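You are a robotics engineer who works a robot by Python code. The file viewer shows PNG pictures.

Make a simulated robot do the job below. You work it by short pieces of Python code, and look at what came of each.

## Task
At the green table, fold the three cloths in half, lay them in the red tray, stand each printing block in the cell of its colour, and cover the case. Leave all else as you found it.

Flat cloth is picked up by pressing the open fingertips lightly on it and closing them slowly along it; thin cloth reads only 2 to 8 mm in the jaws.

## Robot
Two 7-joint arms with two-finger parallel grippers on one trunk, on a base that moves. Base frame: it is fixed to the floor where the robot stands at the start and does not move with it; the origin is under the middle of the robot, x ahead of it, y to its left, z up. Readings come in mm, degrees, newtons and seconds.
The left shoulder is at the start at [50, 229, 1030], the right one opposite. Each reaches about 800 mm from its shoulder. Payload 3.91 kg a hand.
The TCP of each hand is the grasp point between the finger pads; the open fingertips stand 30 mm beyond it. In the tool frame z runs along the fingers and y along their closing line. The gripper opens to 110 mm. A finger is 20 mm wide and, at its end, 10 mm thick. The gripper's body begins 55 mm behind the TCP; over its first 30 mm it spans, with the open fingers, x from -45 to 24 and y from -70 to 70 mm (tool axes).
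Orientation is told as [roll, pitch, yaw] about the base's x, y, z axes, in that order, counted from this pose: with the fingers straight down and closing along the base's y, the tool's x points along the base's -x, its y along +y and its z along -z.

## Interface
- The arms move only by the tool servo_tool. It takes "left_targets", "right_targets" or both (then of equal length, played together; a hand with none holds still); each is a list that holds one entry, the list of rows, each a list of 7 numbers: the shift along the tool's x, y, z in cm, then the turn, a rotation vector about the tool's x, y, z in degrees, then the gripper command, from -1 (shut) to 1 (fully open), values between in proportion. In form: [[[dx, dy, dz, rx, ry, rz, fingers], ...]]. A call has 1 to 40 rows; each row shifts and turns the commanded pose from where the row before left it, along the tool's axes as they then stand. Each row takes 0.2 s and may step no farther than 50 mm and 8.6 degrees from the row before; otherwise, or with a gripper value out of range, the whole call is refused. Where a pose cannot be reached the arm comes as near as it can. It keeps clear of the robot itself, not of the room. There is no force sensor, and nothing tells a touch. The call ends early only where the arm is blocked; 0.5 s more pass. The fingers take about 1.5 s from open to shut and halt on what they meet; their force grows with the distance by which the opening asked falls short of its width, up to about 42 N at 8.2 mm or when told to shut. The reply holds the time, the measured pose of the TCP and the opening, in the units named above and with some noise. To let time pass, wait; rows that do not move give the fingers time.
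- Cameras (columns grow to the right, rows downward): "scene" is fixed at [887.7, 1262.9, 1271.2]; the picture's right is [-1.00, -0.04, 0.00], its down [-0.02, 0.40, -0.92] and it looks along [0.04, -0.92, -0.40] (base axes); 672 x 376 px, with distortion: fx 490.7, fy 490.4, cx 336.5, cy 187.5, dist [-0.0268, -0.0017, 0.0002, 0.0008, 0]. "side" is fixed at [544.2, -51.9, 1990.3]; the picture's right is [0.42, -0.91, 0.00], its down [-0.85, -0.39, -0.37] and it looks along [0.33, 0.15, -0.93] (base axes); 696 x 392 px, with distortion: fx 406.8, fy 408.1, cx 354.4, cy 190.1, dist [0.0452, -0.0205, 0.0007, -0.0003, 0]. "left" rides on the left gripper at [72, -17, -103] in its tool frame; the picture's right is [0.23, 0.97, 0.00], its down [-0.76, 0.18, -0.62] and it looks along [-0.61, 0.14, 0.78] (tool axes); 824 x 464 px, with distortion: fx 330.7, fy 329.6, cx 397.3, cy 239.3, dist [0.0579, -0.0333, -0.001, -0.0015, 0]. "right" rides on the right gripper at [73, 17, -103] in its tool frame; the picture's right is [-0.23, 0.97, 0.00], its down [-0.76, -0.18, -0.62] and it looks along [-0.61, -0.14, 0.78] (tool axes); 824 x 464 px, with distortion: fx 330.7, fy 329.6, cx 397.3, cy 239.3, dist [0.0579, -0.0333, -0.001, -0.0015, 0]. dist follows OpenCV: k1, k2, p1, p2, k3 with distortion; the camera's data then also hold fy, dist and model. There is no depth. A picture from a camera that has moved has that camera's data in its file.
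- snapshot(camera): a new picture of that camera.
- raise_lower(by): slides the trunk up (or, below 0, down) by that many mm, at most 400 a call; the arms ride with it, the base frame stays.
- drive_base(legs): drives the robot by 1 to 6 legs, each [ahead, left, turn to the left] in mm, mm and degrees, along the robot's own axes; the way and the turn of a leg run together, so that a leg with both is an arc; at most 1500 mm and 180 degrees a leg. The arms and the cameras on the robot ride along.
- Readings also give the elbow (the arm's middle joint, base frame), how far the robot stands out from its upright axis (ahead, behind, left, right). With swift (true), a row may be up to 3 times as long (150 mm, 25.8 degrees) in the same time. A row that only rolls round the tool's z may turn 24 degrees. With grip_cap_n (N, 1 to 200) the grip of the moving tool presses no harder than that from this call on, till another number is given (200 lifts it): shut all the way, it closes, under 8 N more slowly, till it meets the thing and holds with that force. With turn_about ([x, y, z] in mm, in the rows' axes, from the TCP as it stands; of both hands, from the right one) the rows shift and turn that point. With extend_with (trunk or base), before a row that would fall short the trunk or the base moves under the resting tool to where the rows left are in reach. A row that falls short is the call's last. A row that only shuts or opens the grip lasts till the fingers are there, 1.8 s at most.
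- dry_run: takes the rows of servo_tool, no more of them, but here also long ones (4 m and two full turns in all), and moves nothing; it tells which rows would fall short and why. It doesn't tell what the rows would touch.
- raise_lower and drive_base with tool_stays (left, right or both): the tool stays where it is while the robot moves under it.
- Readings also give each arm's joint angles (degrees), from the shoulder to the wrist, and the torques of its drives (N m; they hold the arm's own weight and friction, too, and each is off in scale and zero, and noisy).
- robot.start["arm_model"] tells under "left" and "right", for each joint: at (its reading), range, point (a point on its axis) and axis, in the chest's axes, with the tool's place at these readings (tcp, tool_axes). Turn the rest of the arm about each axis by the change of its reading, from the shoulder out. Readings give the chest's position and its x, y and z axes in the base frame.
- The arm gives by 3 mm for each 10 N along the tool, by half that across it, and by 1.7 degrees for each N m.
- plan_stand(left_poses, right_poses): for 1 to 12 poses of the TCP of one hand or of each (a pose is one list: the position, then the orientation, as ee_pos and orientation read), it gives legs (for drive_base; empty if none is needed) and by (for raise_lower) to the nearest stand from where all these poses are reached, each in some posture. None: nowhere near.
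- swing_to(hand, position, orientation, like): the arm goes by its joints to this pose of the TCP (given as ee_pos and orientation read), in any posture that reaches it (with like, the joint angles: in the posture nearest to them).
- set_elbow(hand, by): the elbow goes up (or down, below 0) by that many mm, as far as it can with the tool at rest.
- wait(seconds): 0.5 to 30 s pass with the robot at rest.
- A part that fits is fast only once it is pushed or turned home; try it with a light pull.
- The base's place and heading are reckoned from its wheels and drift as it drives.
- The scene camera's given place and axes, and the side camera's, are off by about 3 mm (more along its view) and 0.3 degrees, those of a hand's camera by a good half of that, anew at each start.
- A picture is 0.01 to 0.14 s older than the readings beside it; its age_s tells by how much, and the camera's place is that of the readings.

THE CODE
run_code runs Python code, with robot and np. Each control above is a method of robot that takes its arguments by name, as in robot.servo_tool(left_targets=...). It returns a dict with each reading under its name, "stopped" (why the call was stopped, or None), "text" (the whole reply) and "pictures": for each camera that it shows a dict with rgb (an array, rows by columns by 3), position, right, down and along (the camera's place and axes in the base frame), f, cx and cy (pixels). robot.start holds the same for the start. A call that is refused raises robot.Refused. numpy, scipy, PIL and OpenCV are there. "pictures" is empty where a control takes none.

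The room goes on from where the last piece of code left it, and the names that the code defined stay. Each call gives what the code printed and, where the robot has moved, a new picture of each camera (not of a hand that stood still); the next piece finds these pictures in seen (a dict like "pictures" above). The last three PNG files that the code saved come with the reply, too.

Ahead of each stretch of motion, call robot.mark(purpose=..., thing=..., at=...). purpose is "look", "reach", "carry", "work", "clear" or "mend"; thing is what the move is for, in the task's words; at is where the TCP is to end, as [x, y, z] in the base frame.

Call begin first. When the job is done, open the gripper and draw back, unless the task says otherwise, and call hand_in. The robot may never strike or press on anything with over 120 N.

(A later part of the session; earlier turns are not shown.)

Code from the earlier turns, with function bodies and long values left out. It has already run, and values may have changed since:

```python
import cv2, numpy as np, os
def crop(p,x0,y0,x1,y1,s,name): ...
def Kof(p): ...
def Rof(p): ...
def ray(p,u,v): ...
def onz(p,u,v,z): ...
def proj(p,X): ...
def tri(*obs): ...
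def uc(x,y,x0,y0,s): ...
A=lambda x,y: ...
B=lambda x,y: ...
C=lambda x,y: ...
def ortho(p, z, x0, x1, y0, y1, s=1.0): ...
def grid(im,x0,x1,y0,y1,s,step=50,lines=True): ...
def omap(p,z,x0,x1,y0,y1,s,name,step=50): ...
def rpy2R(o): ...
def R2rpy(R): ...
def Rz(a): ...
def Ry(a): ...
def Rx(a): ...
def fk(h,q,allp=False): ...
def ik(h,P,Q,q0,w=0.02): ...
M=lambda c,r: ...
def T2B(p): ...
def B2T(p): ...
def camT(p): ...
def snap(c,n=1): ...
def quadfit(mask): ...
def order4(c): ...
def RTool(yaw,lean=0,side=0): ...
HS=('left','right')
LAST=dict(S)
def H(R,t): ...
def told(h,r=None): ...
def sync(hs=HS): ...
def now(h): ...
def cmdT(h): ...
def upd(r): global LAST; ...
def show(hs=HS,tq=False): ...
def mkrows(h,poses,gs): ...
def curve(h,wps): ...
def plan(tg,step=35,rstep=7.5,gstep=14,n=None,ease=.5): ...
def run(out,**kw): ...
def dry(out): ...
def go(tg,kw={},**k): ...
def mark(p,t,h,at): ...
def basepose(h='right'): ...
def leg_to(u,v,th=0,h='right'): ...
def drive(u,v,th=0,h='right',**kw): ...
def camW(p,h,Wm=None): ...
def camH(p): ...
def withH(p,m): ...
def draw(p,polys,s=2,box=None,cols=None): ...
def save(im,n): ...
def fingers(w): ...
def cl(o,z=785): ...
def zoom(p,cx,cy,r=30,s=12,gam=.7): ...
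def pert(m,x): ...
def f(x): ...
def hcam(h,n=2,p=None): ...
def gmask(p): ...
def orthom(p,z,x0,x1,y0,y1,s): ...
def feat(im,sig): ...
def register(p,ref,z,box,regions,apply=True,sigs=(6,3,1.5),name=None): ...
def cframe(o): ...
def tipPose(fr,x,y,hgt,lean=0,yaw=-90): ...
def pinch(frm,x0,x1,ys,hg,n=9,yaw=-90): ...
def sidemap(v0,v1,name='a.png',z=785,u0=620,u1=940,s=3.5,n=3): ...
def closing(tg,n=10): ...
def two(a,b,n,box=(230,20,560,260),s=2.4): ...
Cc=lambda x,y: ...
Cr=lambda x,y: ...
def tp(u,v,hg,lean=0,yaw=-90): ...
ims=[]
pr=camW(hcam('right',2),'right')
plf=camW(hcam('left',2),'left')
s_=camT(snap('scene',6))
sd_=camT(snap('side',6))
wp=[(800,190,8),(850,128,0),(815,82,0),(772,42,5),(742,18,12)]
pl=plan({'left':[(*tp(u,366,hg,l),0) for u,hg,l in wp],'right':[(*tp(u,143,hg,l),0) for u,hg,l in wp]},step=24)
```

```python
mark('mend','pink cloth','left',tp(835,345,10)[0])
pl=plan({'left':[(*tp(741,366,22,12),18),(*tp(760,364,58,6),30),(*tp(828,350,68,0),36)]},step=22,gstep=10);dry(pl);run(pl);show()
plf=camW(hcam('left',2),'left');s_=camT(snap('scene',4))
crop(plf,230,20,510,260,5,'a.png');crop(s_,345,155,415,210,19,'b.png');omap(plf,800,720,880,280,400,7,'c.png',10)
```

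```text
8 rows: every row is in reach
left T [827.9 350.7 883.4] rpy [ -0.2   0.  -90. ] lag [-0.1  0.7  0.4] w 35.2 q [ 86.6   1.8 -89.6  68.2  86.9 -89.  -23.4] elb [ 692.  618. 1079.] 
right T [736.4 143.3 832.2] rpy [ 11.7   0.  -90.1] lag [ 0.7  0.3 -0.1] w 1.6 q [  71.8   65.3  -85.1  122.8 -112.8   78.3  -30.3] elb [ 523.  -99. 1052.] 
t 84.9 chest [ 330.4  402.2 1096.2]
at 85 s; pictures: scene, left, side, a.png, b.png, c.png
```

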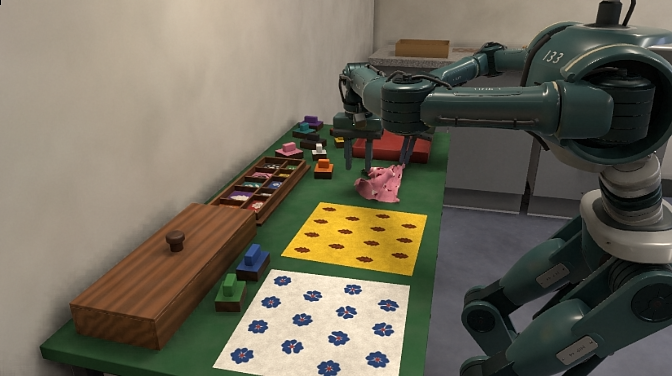

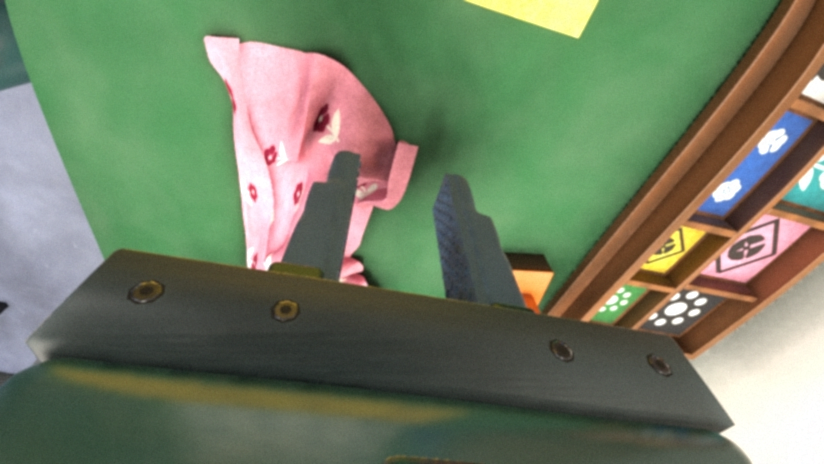

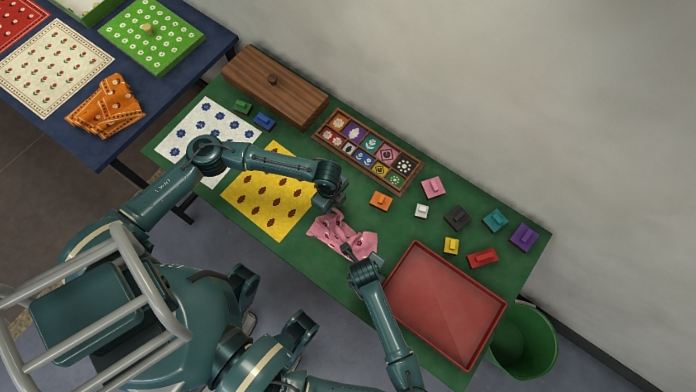

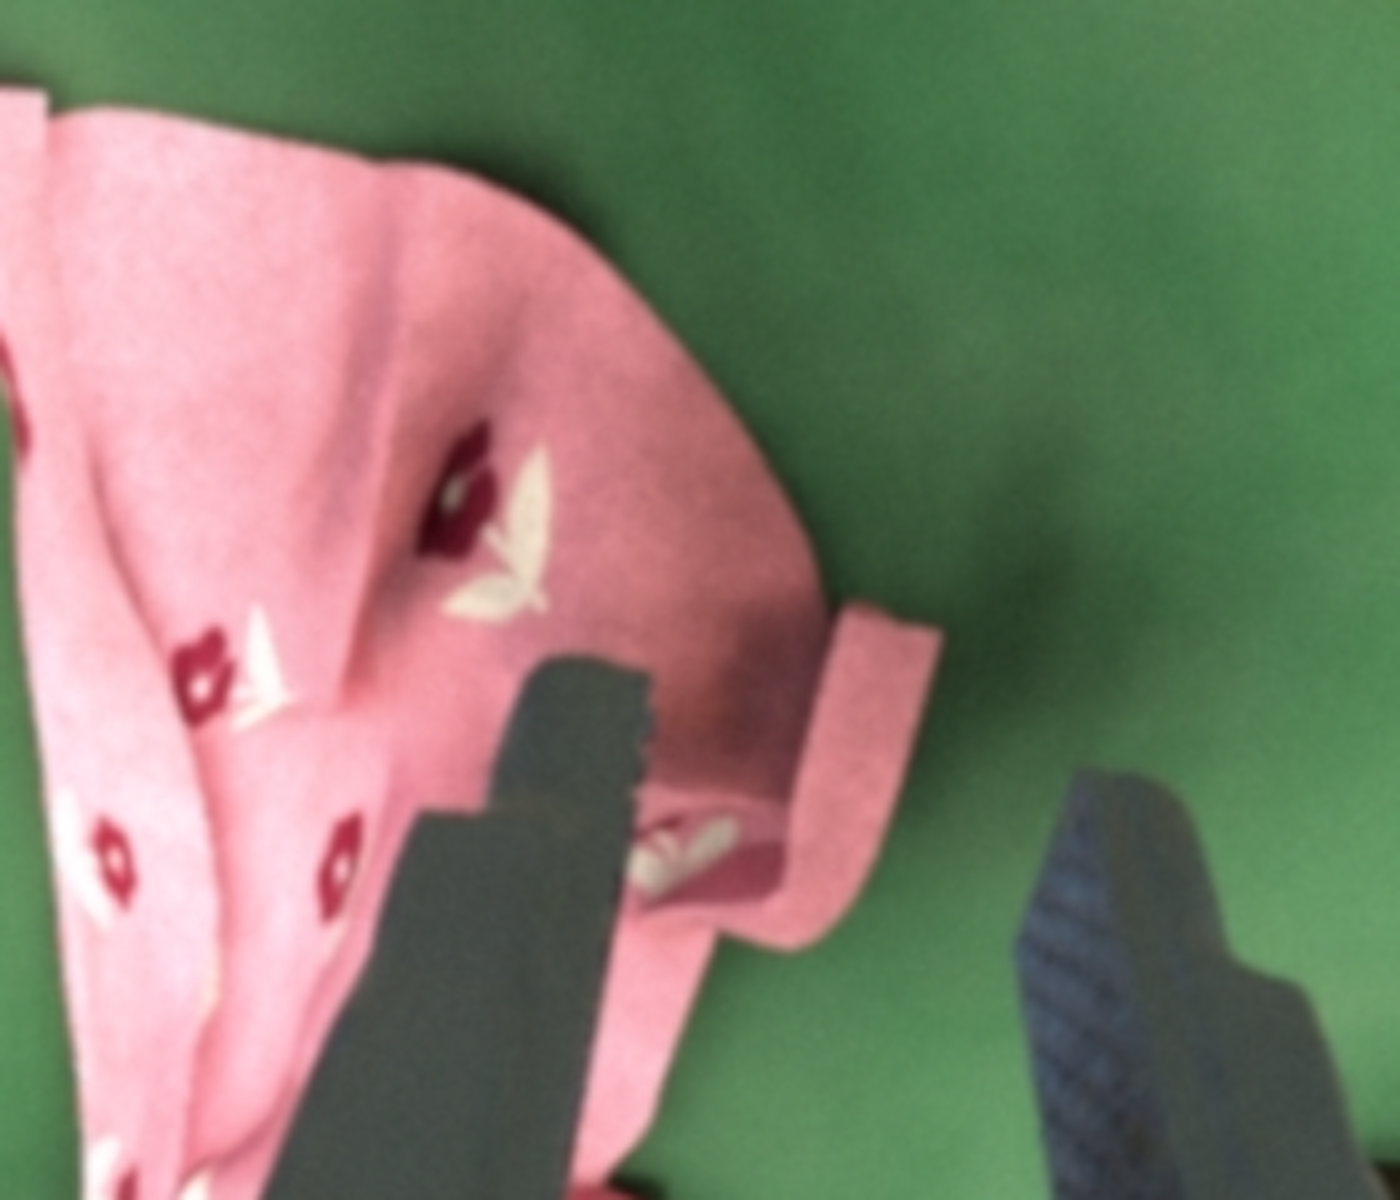

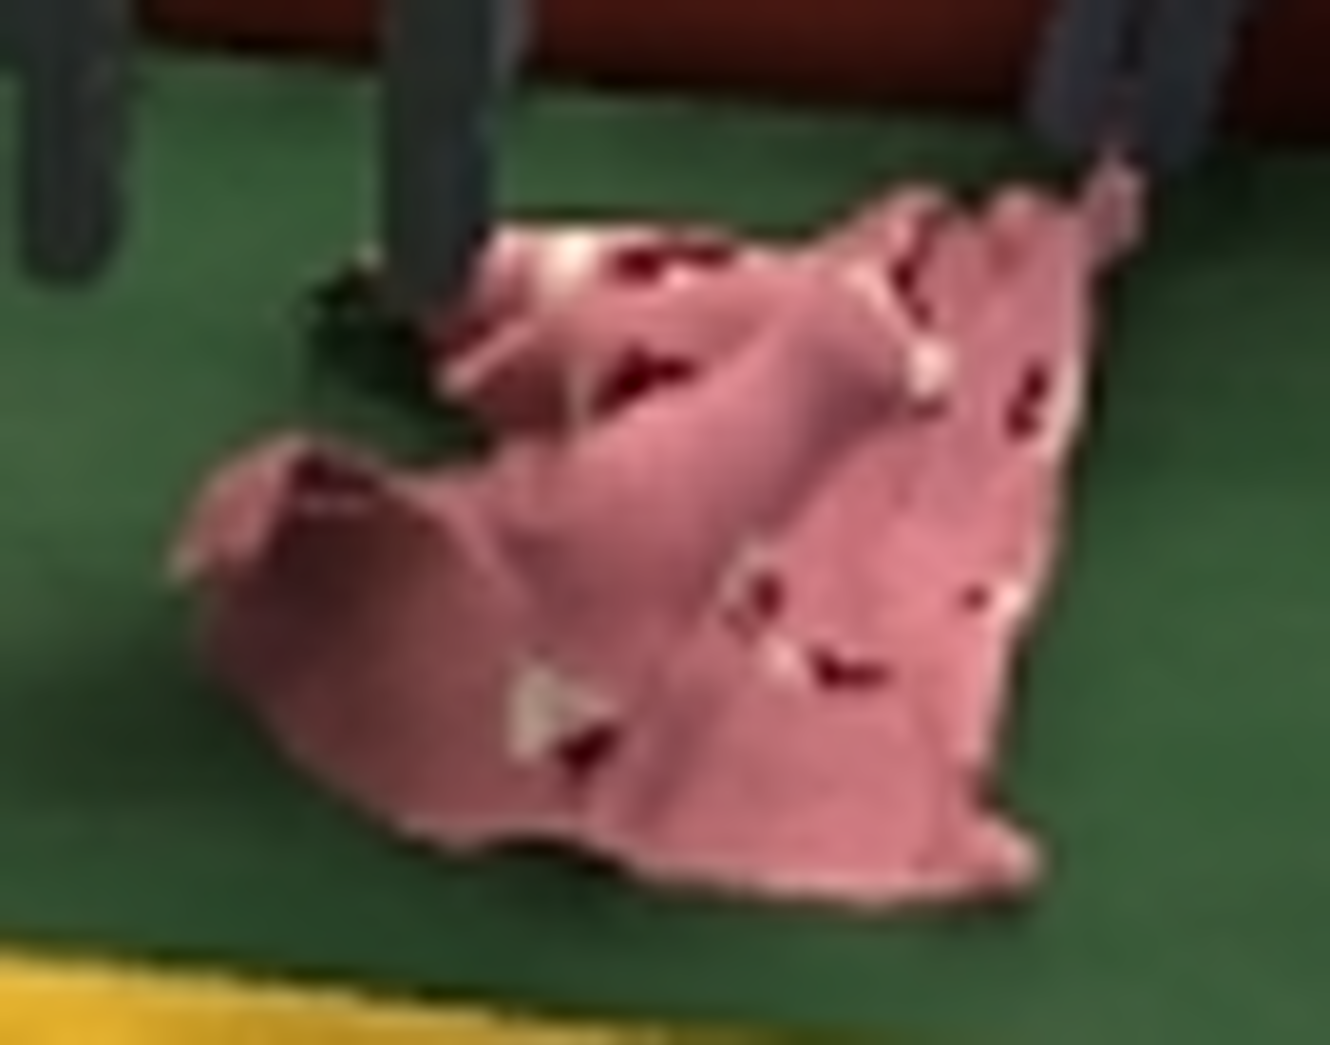

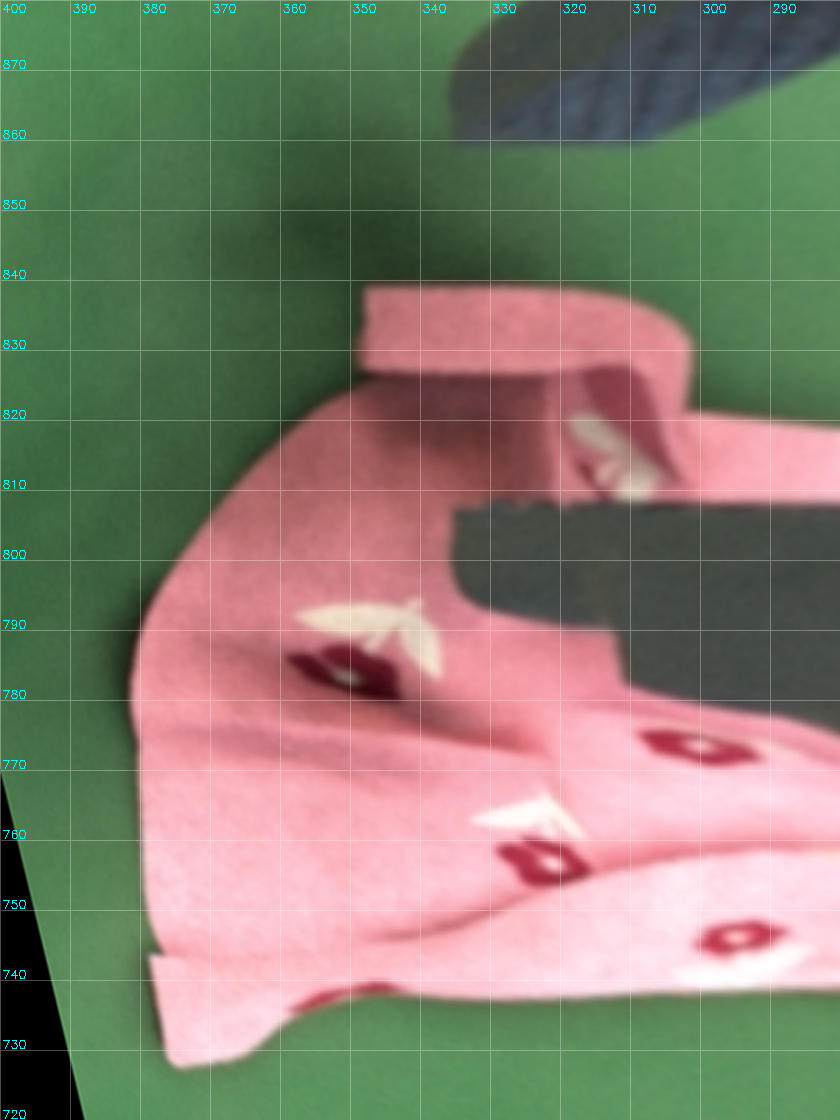

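```python
c1,e=tri((plf,418.2,146),(s_,353.7,184.5));print(c1,e)
c2,e=tri((plf,399,141),(s_,358.5,183.5));print(c2,e)
fD=(np.array([833.,c1[1]-9]),0.)
pl=plan({'left':[(*tipPose(fD,0,0,45),36),(*tipPose(fD,0,0,12),36)]},step=16,rstep=7);dry(pl);run(pl)
b1=snap('left',1)
closing({'left':tipPose(fD,0,0,11)},5);show(('left',))
two(b1,snap('left',1),'a.png')
```

```text
[837.  352.2 811.1] [0.4, 0.4]
[825.4 354.2 815.7] [0.8, 0.8]
5 rows: every row is in reach
left T [834.1 343.7 825.9] rpy [  0.   0. -90.] lag [ 1.1  0.5 -0.1] w 1.6 q [ 81.7  -0.9 -93.5  62.7  84.1 -83.3 -25.6] elb [ 687.  604. 1054.] 
t 88.6 chest [ 330.5  402.1 1097.2]
at 89 s; pictures: scene, left, side, a.png
```

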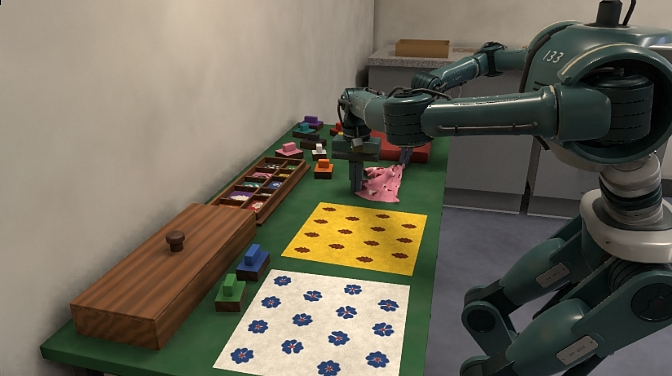

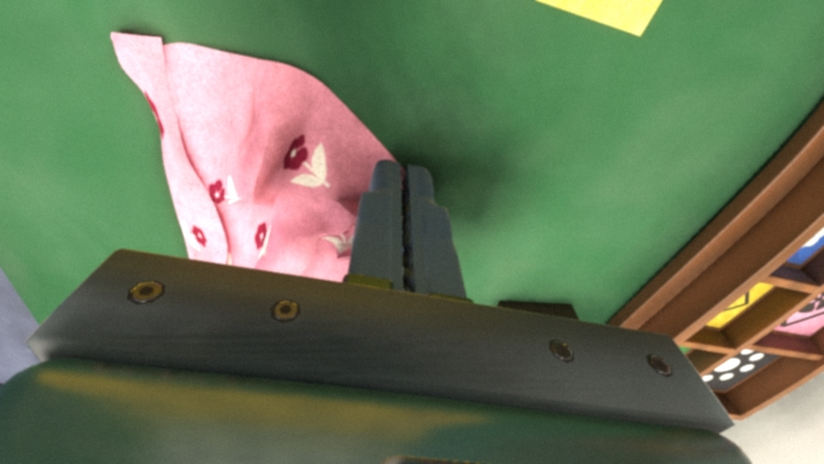

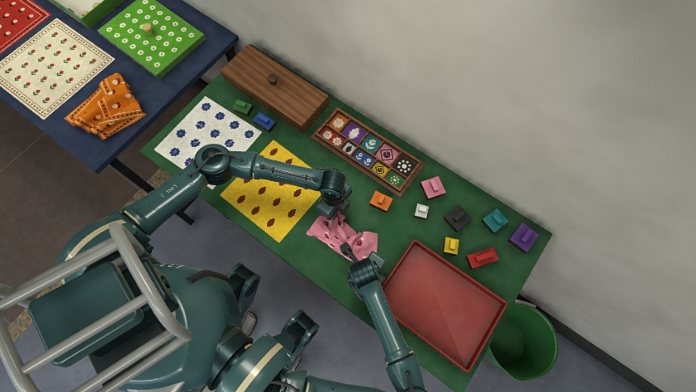

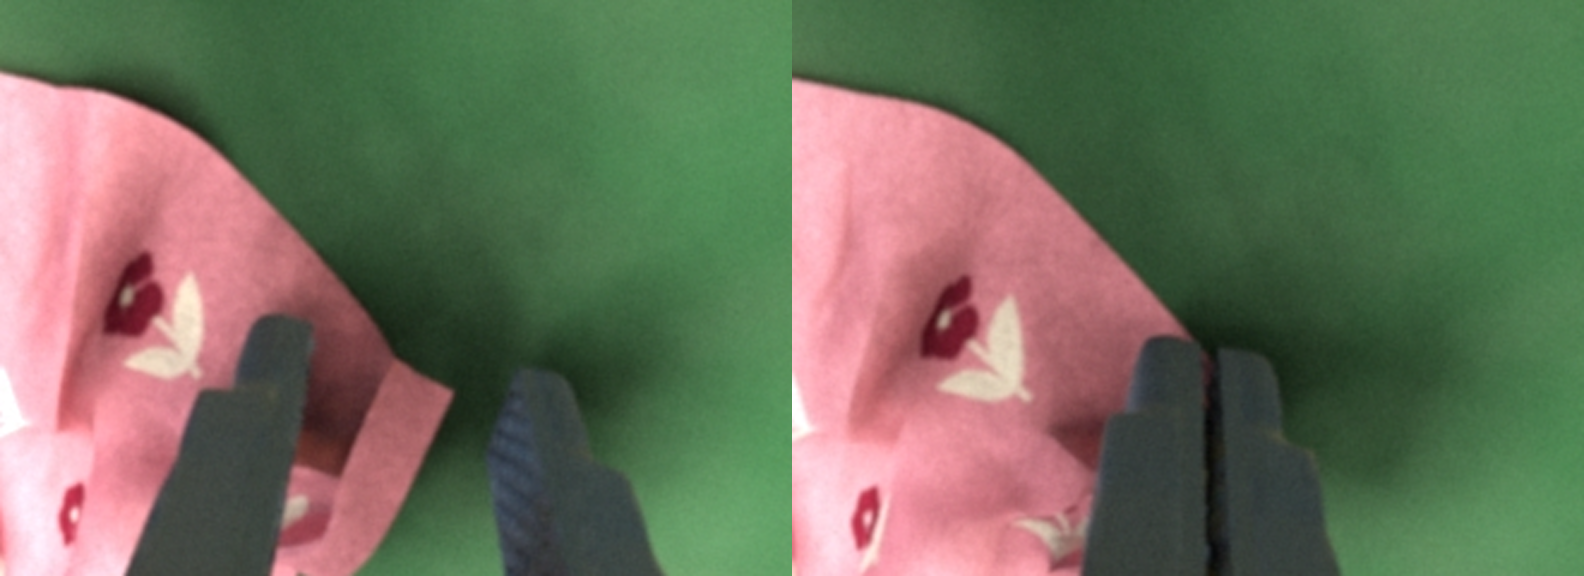

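```python
mark('mend','pink cloth','left',tp(885,362,30)[0])
def tipT(h): m=now(h);return m[:3,3]+30*m[:3,2]
def tipC(h): m=cmdT(h);return m[:3,3]+30*m[:3,2]
def gap(): return np.linalg.norm(tipT('left')-tipT('right')),np.linalg.norm(tipC('left')-tipC('right'))
print(gap())
ctr=np.array([790.,252.]);dv=np.array([np.sin(np.radians(38)),np.cos(np.radians(38))])
def apart(d,hg=28,**k): go({'left':[(*tp(*(ctr+dv*d/2),hg),0)],'right':[(*tp(*(ctr-dv*d/2),hg),0)]},**k);print(d,np.round(gap(),1),[(LAST[h+'_width'],LAST[h+'_joint torques']) for h in HS])
apart(262,step=8)
for d in(276,290,302,314):
    a,b=gap()
    if b-a>2.0: break
    apart(d,n=2)
crop(snap('scene',3),320,130,450,215,10,'c.png');sidemap(90,430,'a.png',795,660,940,4)
```

```text
(np.float64(220.46092008678883), np.float64(220.00917245808165))
262 [261.8 262. ] [(1.6, [16.56, -0.93, 4.12, 0.95, -0.2, -0.18, 0.28]), (1.6, [7.52, 1.98, 4.83, 0.44, 0.21, 0.29, -0.01])]
276 [275.9 276. ] [(1.6, [16.26, -0.56, 3.96, 0.58, -0.13, -0.32, 0.26]), (1.6, [7.13, 1.9, 4.51, 0.7, 0.1, 0.33, 0.06])]
290 [290.3 290. ] [(1.6, [16.51, -1.24, 4.25, 0.25, -0.25, -0.25, 0.18]), (1.6, [6.69, 3.32, 4.54, 0.94, 0.11, 0.36, 0.06])]
302 [300.9 302. ] [(1.6, [16.57, 0.36, 3.89, -0.15, -0.6, -0.33, 0.2]), (1.6, [6.41, 3.98, 4.34, 1.07, 0.18, 0.58, -0.04])]
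314 [311.4 314. ] [(1.6, [17.29, 1.43, 3.34, -0.46, -0.84, -0.37, 0.3]), (1.6, [5.59, 5.22, 4.12, 1.05, 0.3, 0.96, -0.04])]
at 94 s; pictures: scene, right, left, side, c.png, a.png
```

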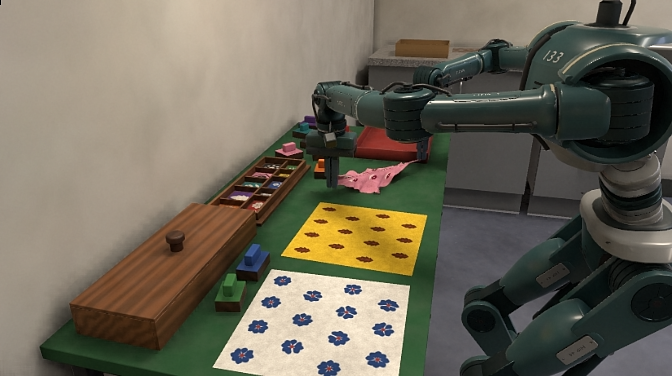

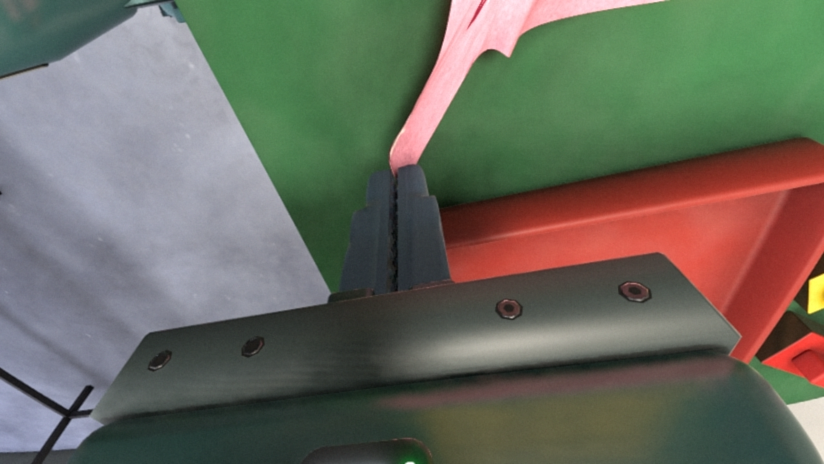

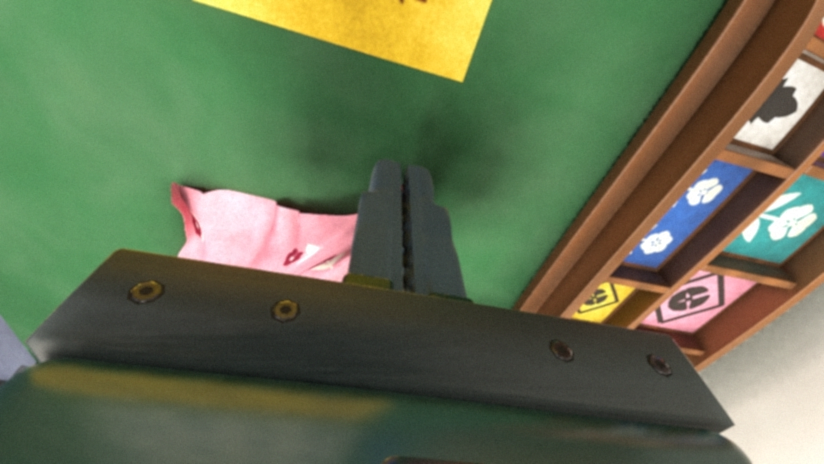

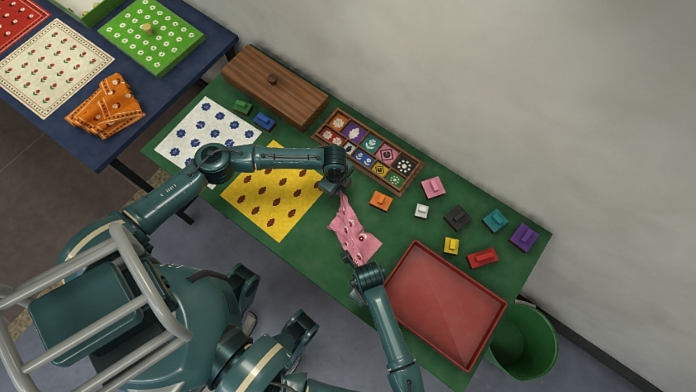

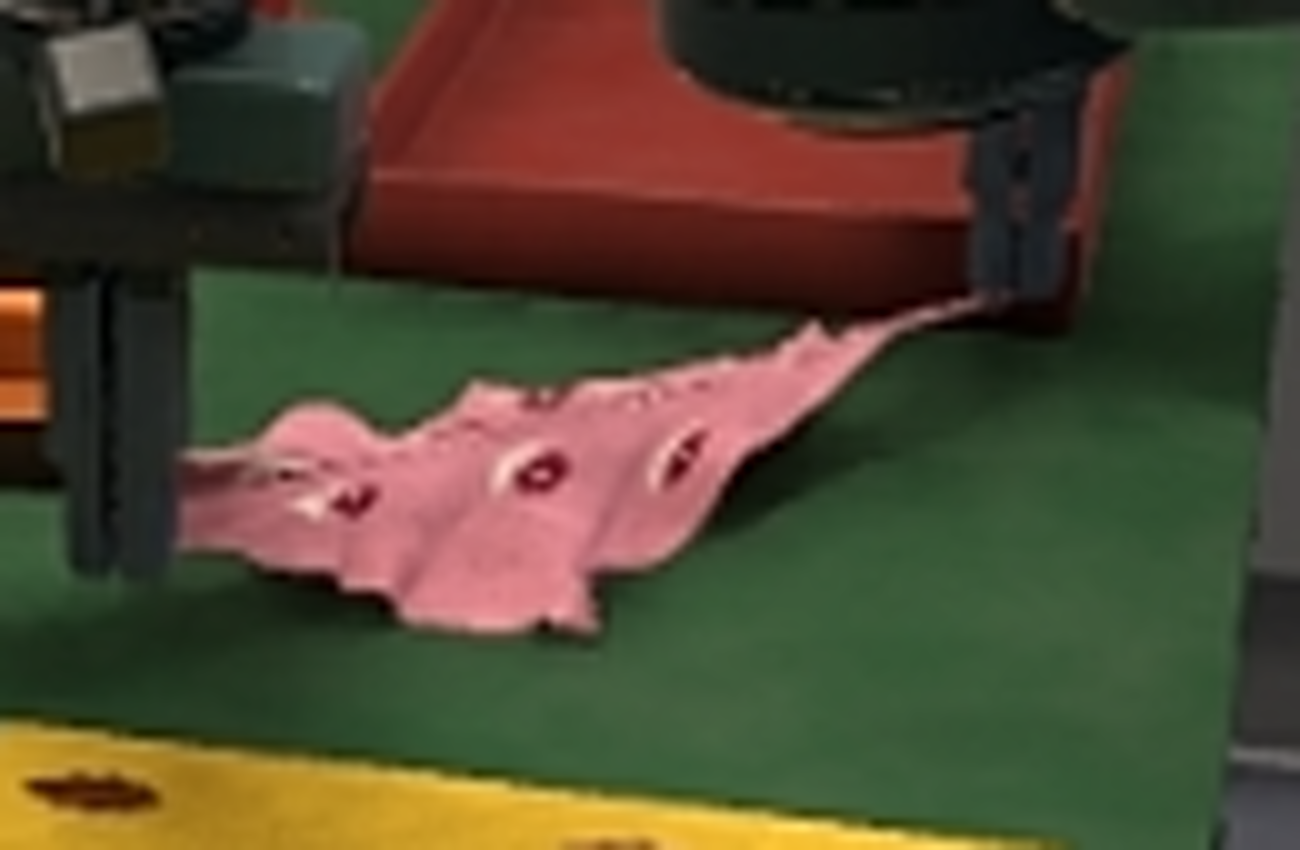

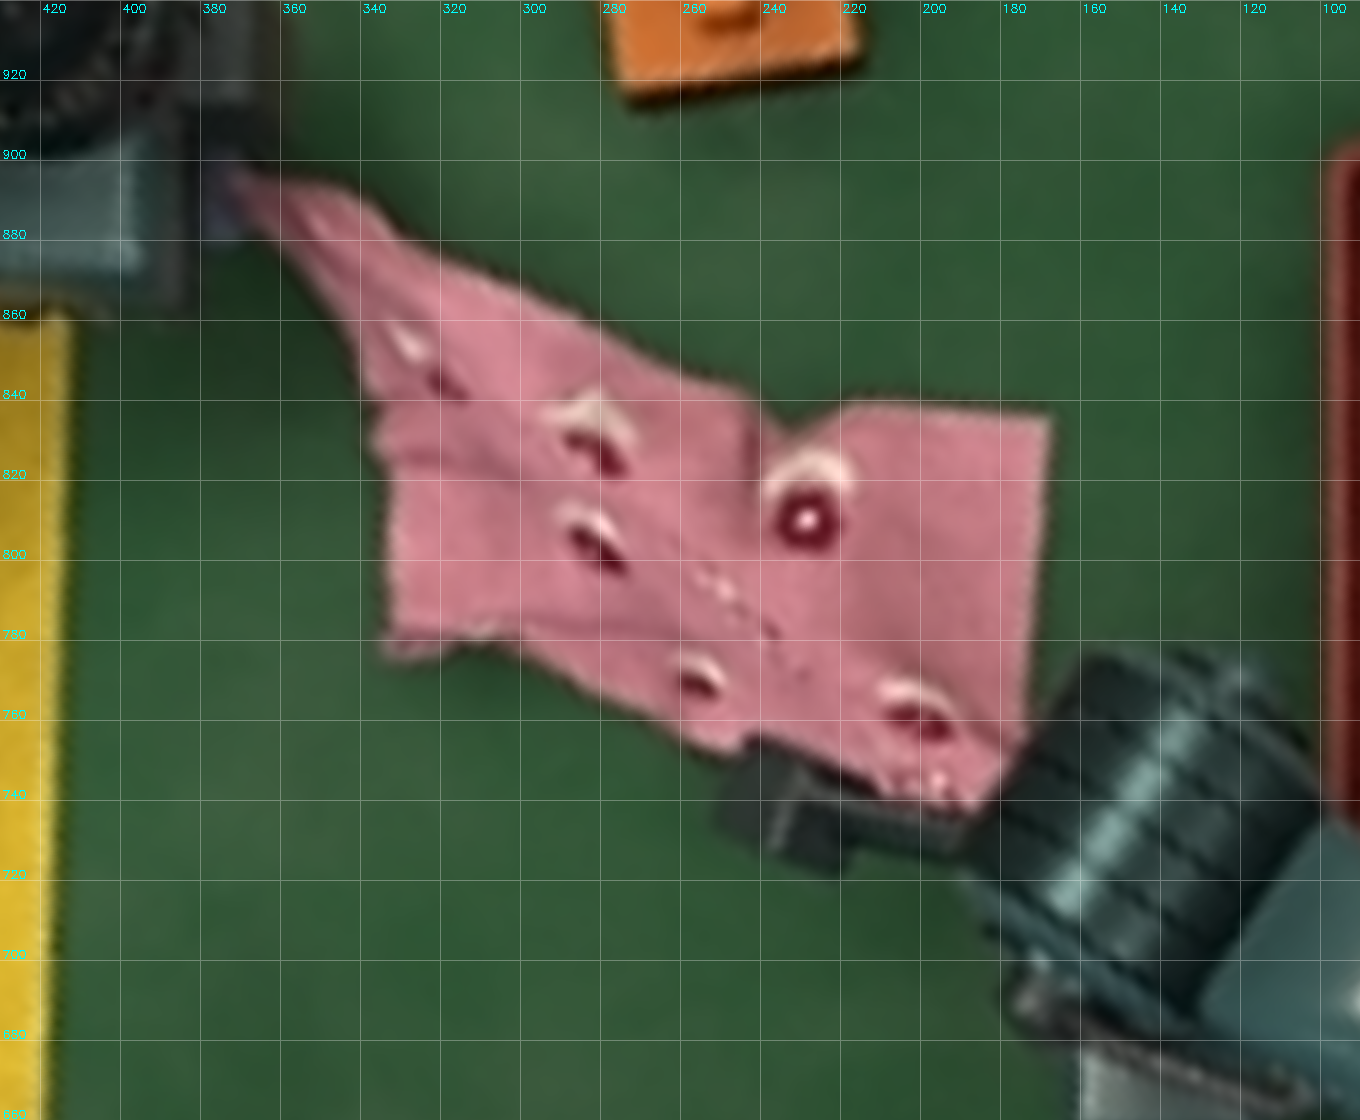

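```python
mark('mend','pink cloth','right',tp(825,180,2)[0])
go({'left':[(*tp(880,370,12),0)],'right':[(*tp(700,140,10),0)]},step=10)
pl=plan({'right':[(*tp(700,140,16),18),(*tp(725,150,55),20),(*tp(815,178,60),14)]},step=24,gstep=10);dry(pl);run(pl);show()
pr=camW(hcam('right',2),'right');s_=camT(snap('scene',4))
crop(s_,320,140,450,215,10,'b.png');omap(pr,790,660,900,110,270,5,'a.png',10);sidemap(90,430,'c.png',790,660,940,4)
```

```text
9 rows: every row is in reach
left T [880.5 371.2 827.8] rpy [  0.    0.1 -90. ] lag [0.5 1.2 0.8] w 1.6 q [ 81.5  -1.9 -91.4  50.9  84.  -83.9 -36.6] elb [ 688.  599. 1052.] 
right T [815.7 177.9 874.5] rpy [ -0.3   0.  -90. ] lag [ 0.7 -0.1 -0.5] w 14.3 q [ 79.9  46.5 -82.   96.4 -96.6  91.6 -40.4] elb [ 607.  -38. 1060.] 
t 97.6 chest [ 330.4  402.3 1096.5]
at 98 s; pictures: scene, right, left, side, b.png, a.png, c.png
```

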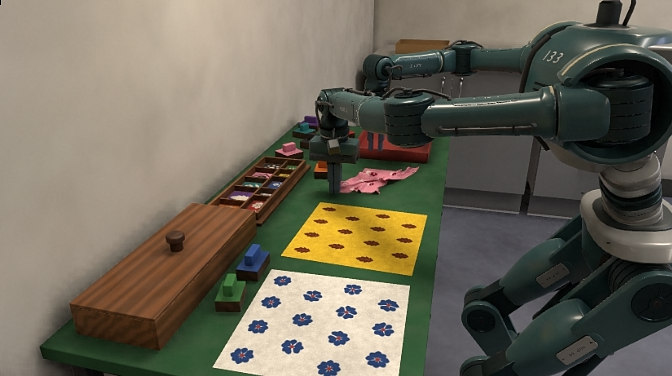

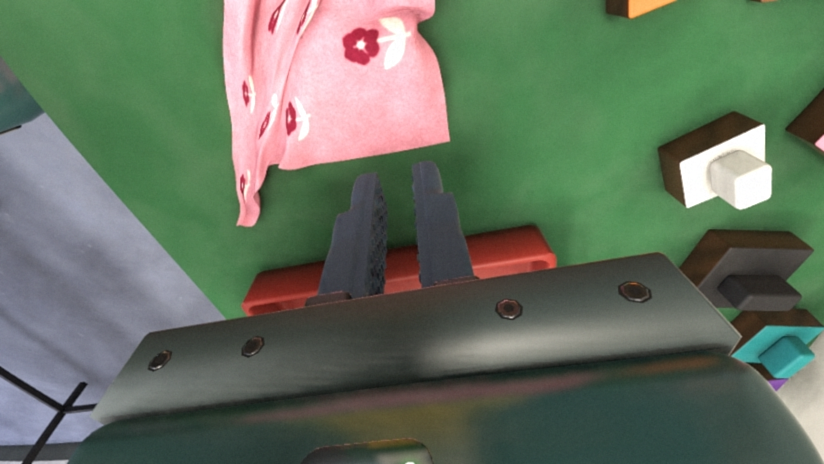

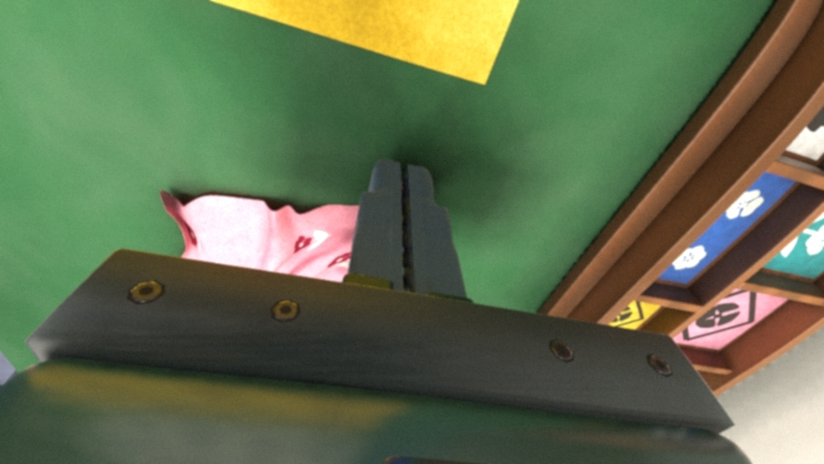

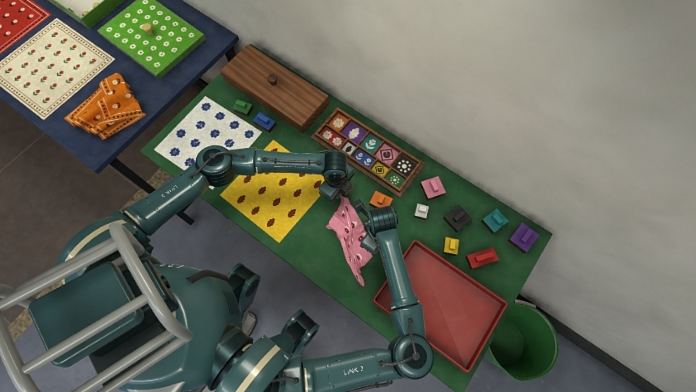

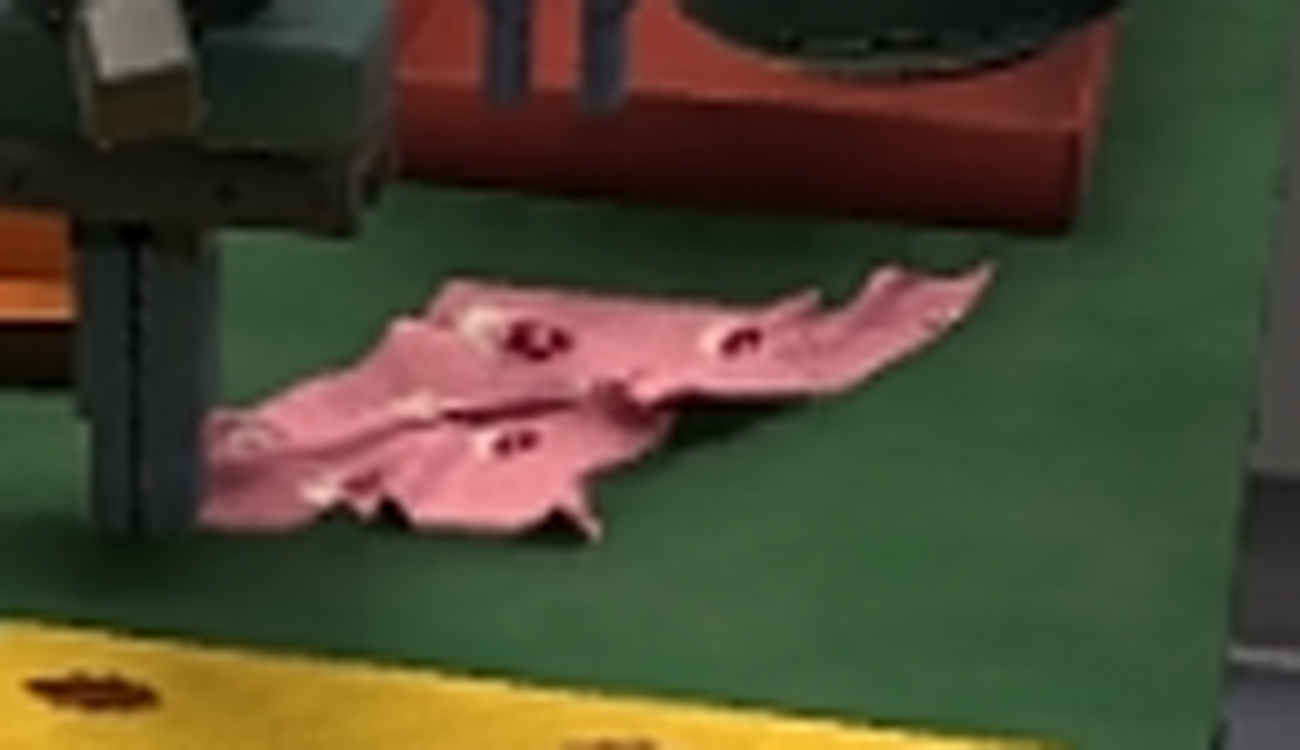

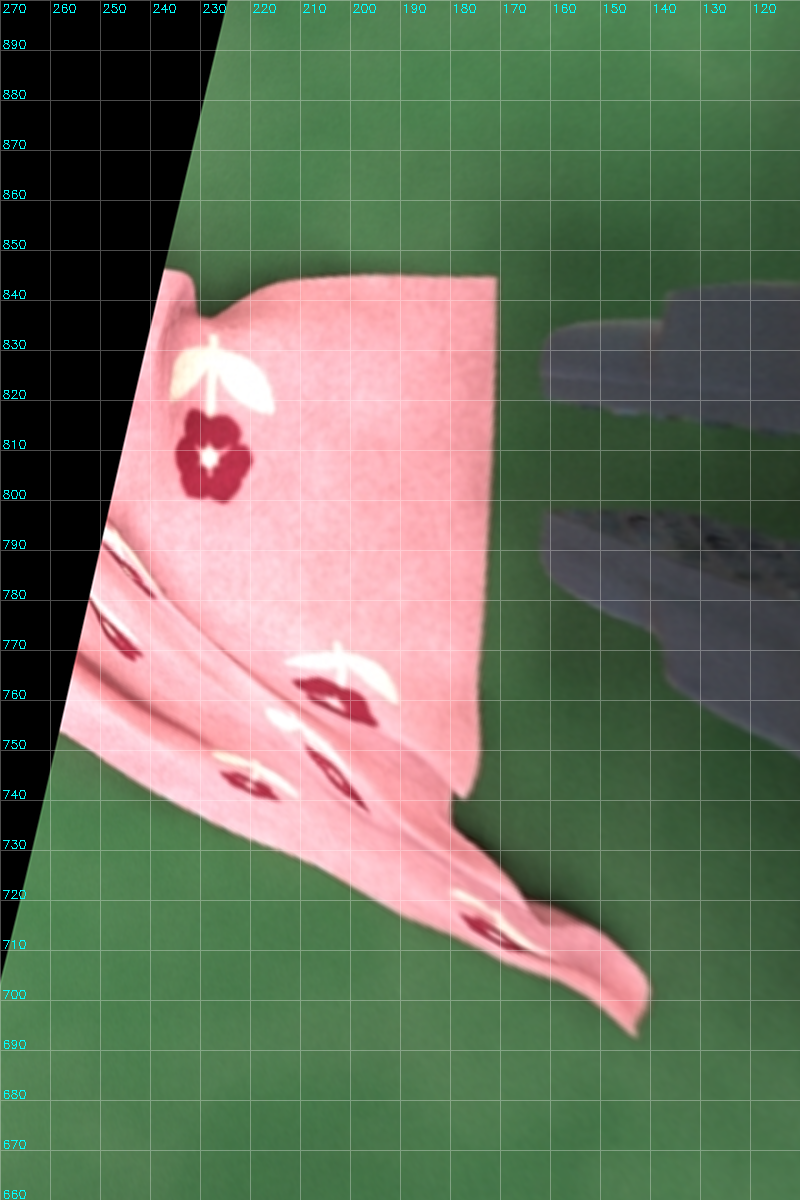

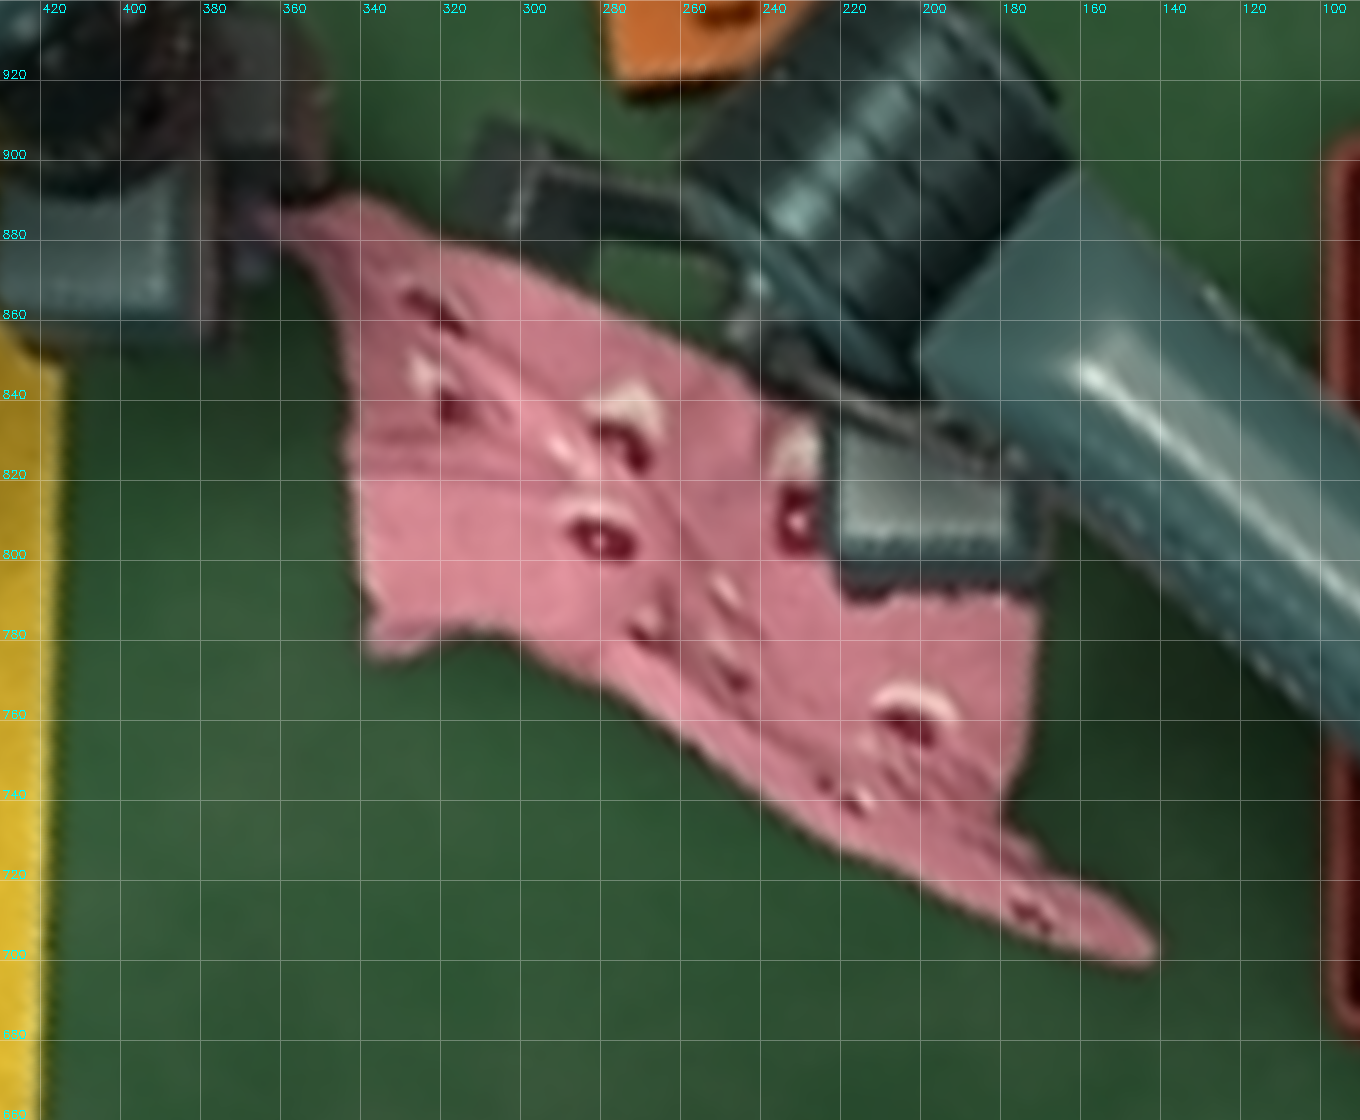

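```python
mark('mend','pink cloth','right',tp(868,135,0)[0])
pl=plan({'right':[(*tp(826,187,20),14),(*tp(827,187,-0.5),14)]},step=18);run(pl)
pl=plan({'right':[(*tp(848,160,-0.5),14),(*tp(866,136,-0.5),14)]},step=8);run(pl);show(tq=True)
crop(snap('right',2),150,0,550,260,3,'a.png');sidemap(90,430,'c.png',790,660,940,4)
```

```text
left T [880.  371.3 827.8] rpy [  0.   0. -90.] lag [-0.   1.3  0.8] w 1.6 q [ 81.4  -1.9 -91.4  50.9  84.  -83.8 -36.6] elb [ 687.  598. 1052.] ('tq', [16.78, -1.46, 3.53, 0.94, -0.13, -0.33, 0.31])
right T [866.1 138.6 817.1] rpy [ -0.3   0.3 -90. ] lag [0.1 2.6 2.6] w 14.5 q [ 75.4  43.1 -83.4  79.1 -99.3  84.7 -53.9] elb [ 615.  -22. 1038.] ('tq', [9.56, 3.54, 3.58, -0.83, -1.43, 0.08, 0.01])
t 101.1 chest [ 329.7  402.6 1096.8]
at 101 s; pictures: scene, right, side, a.png, c.png
```

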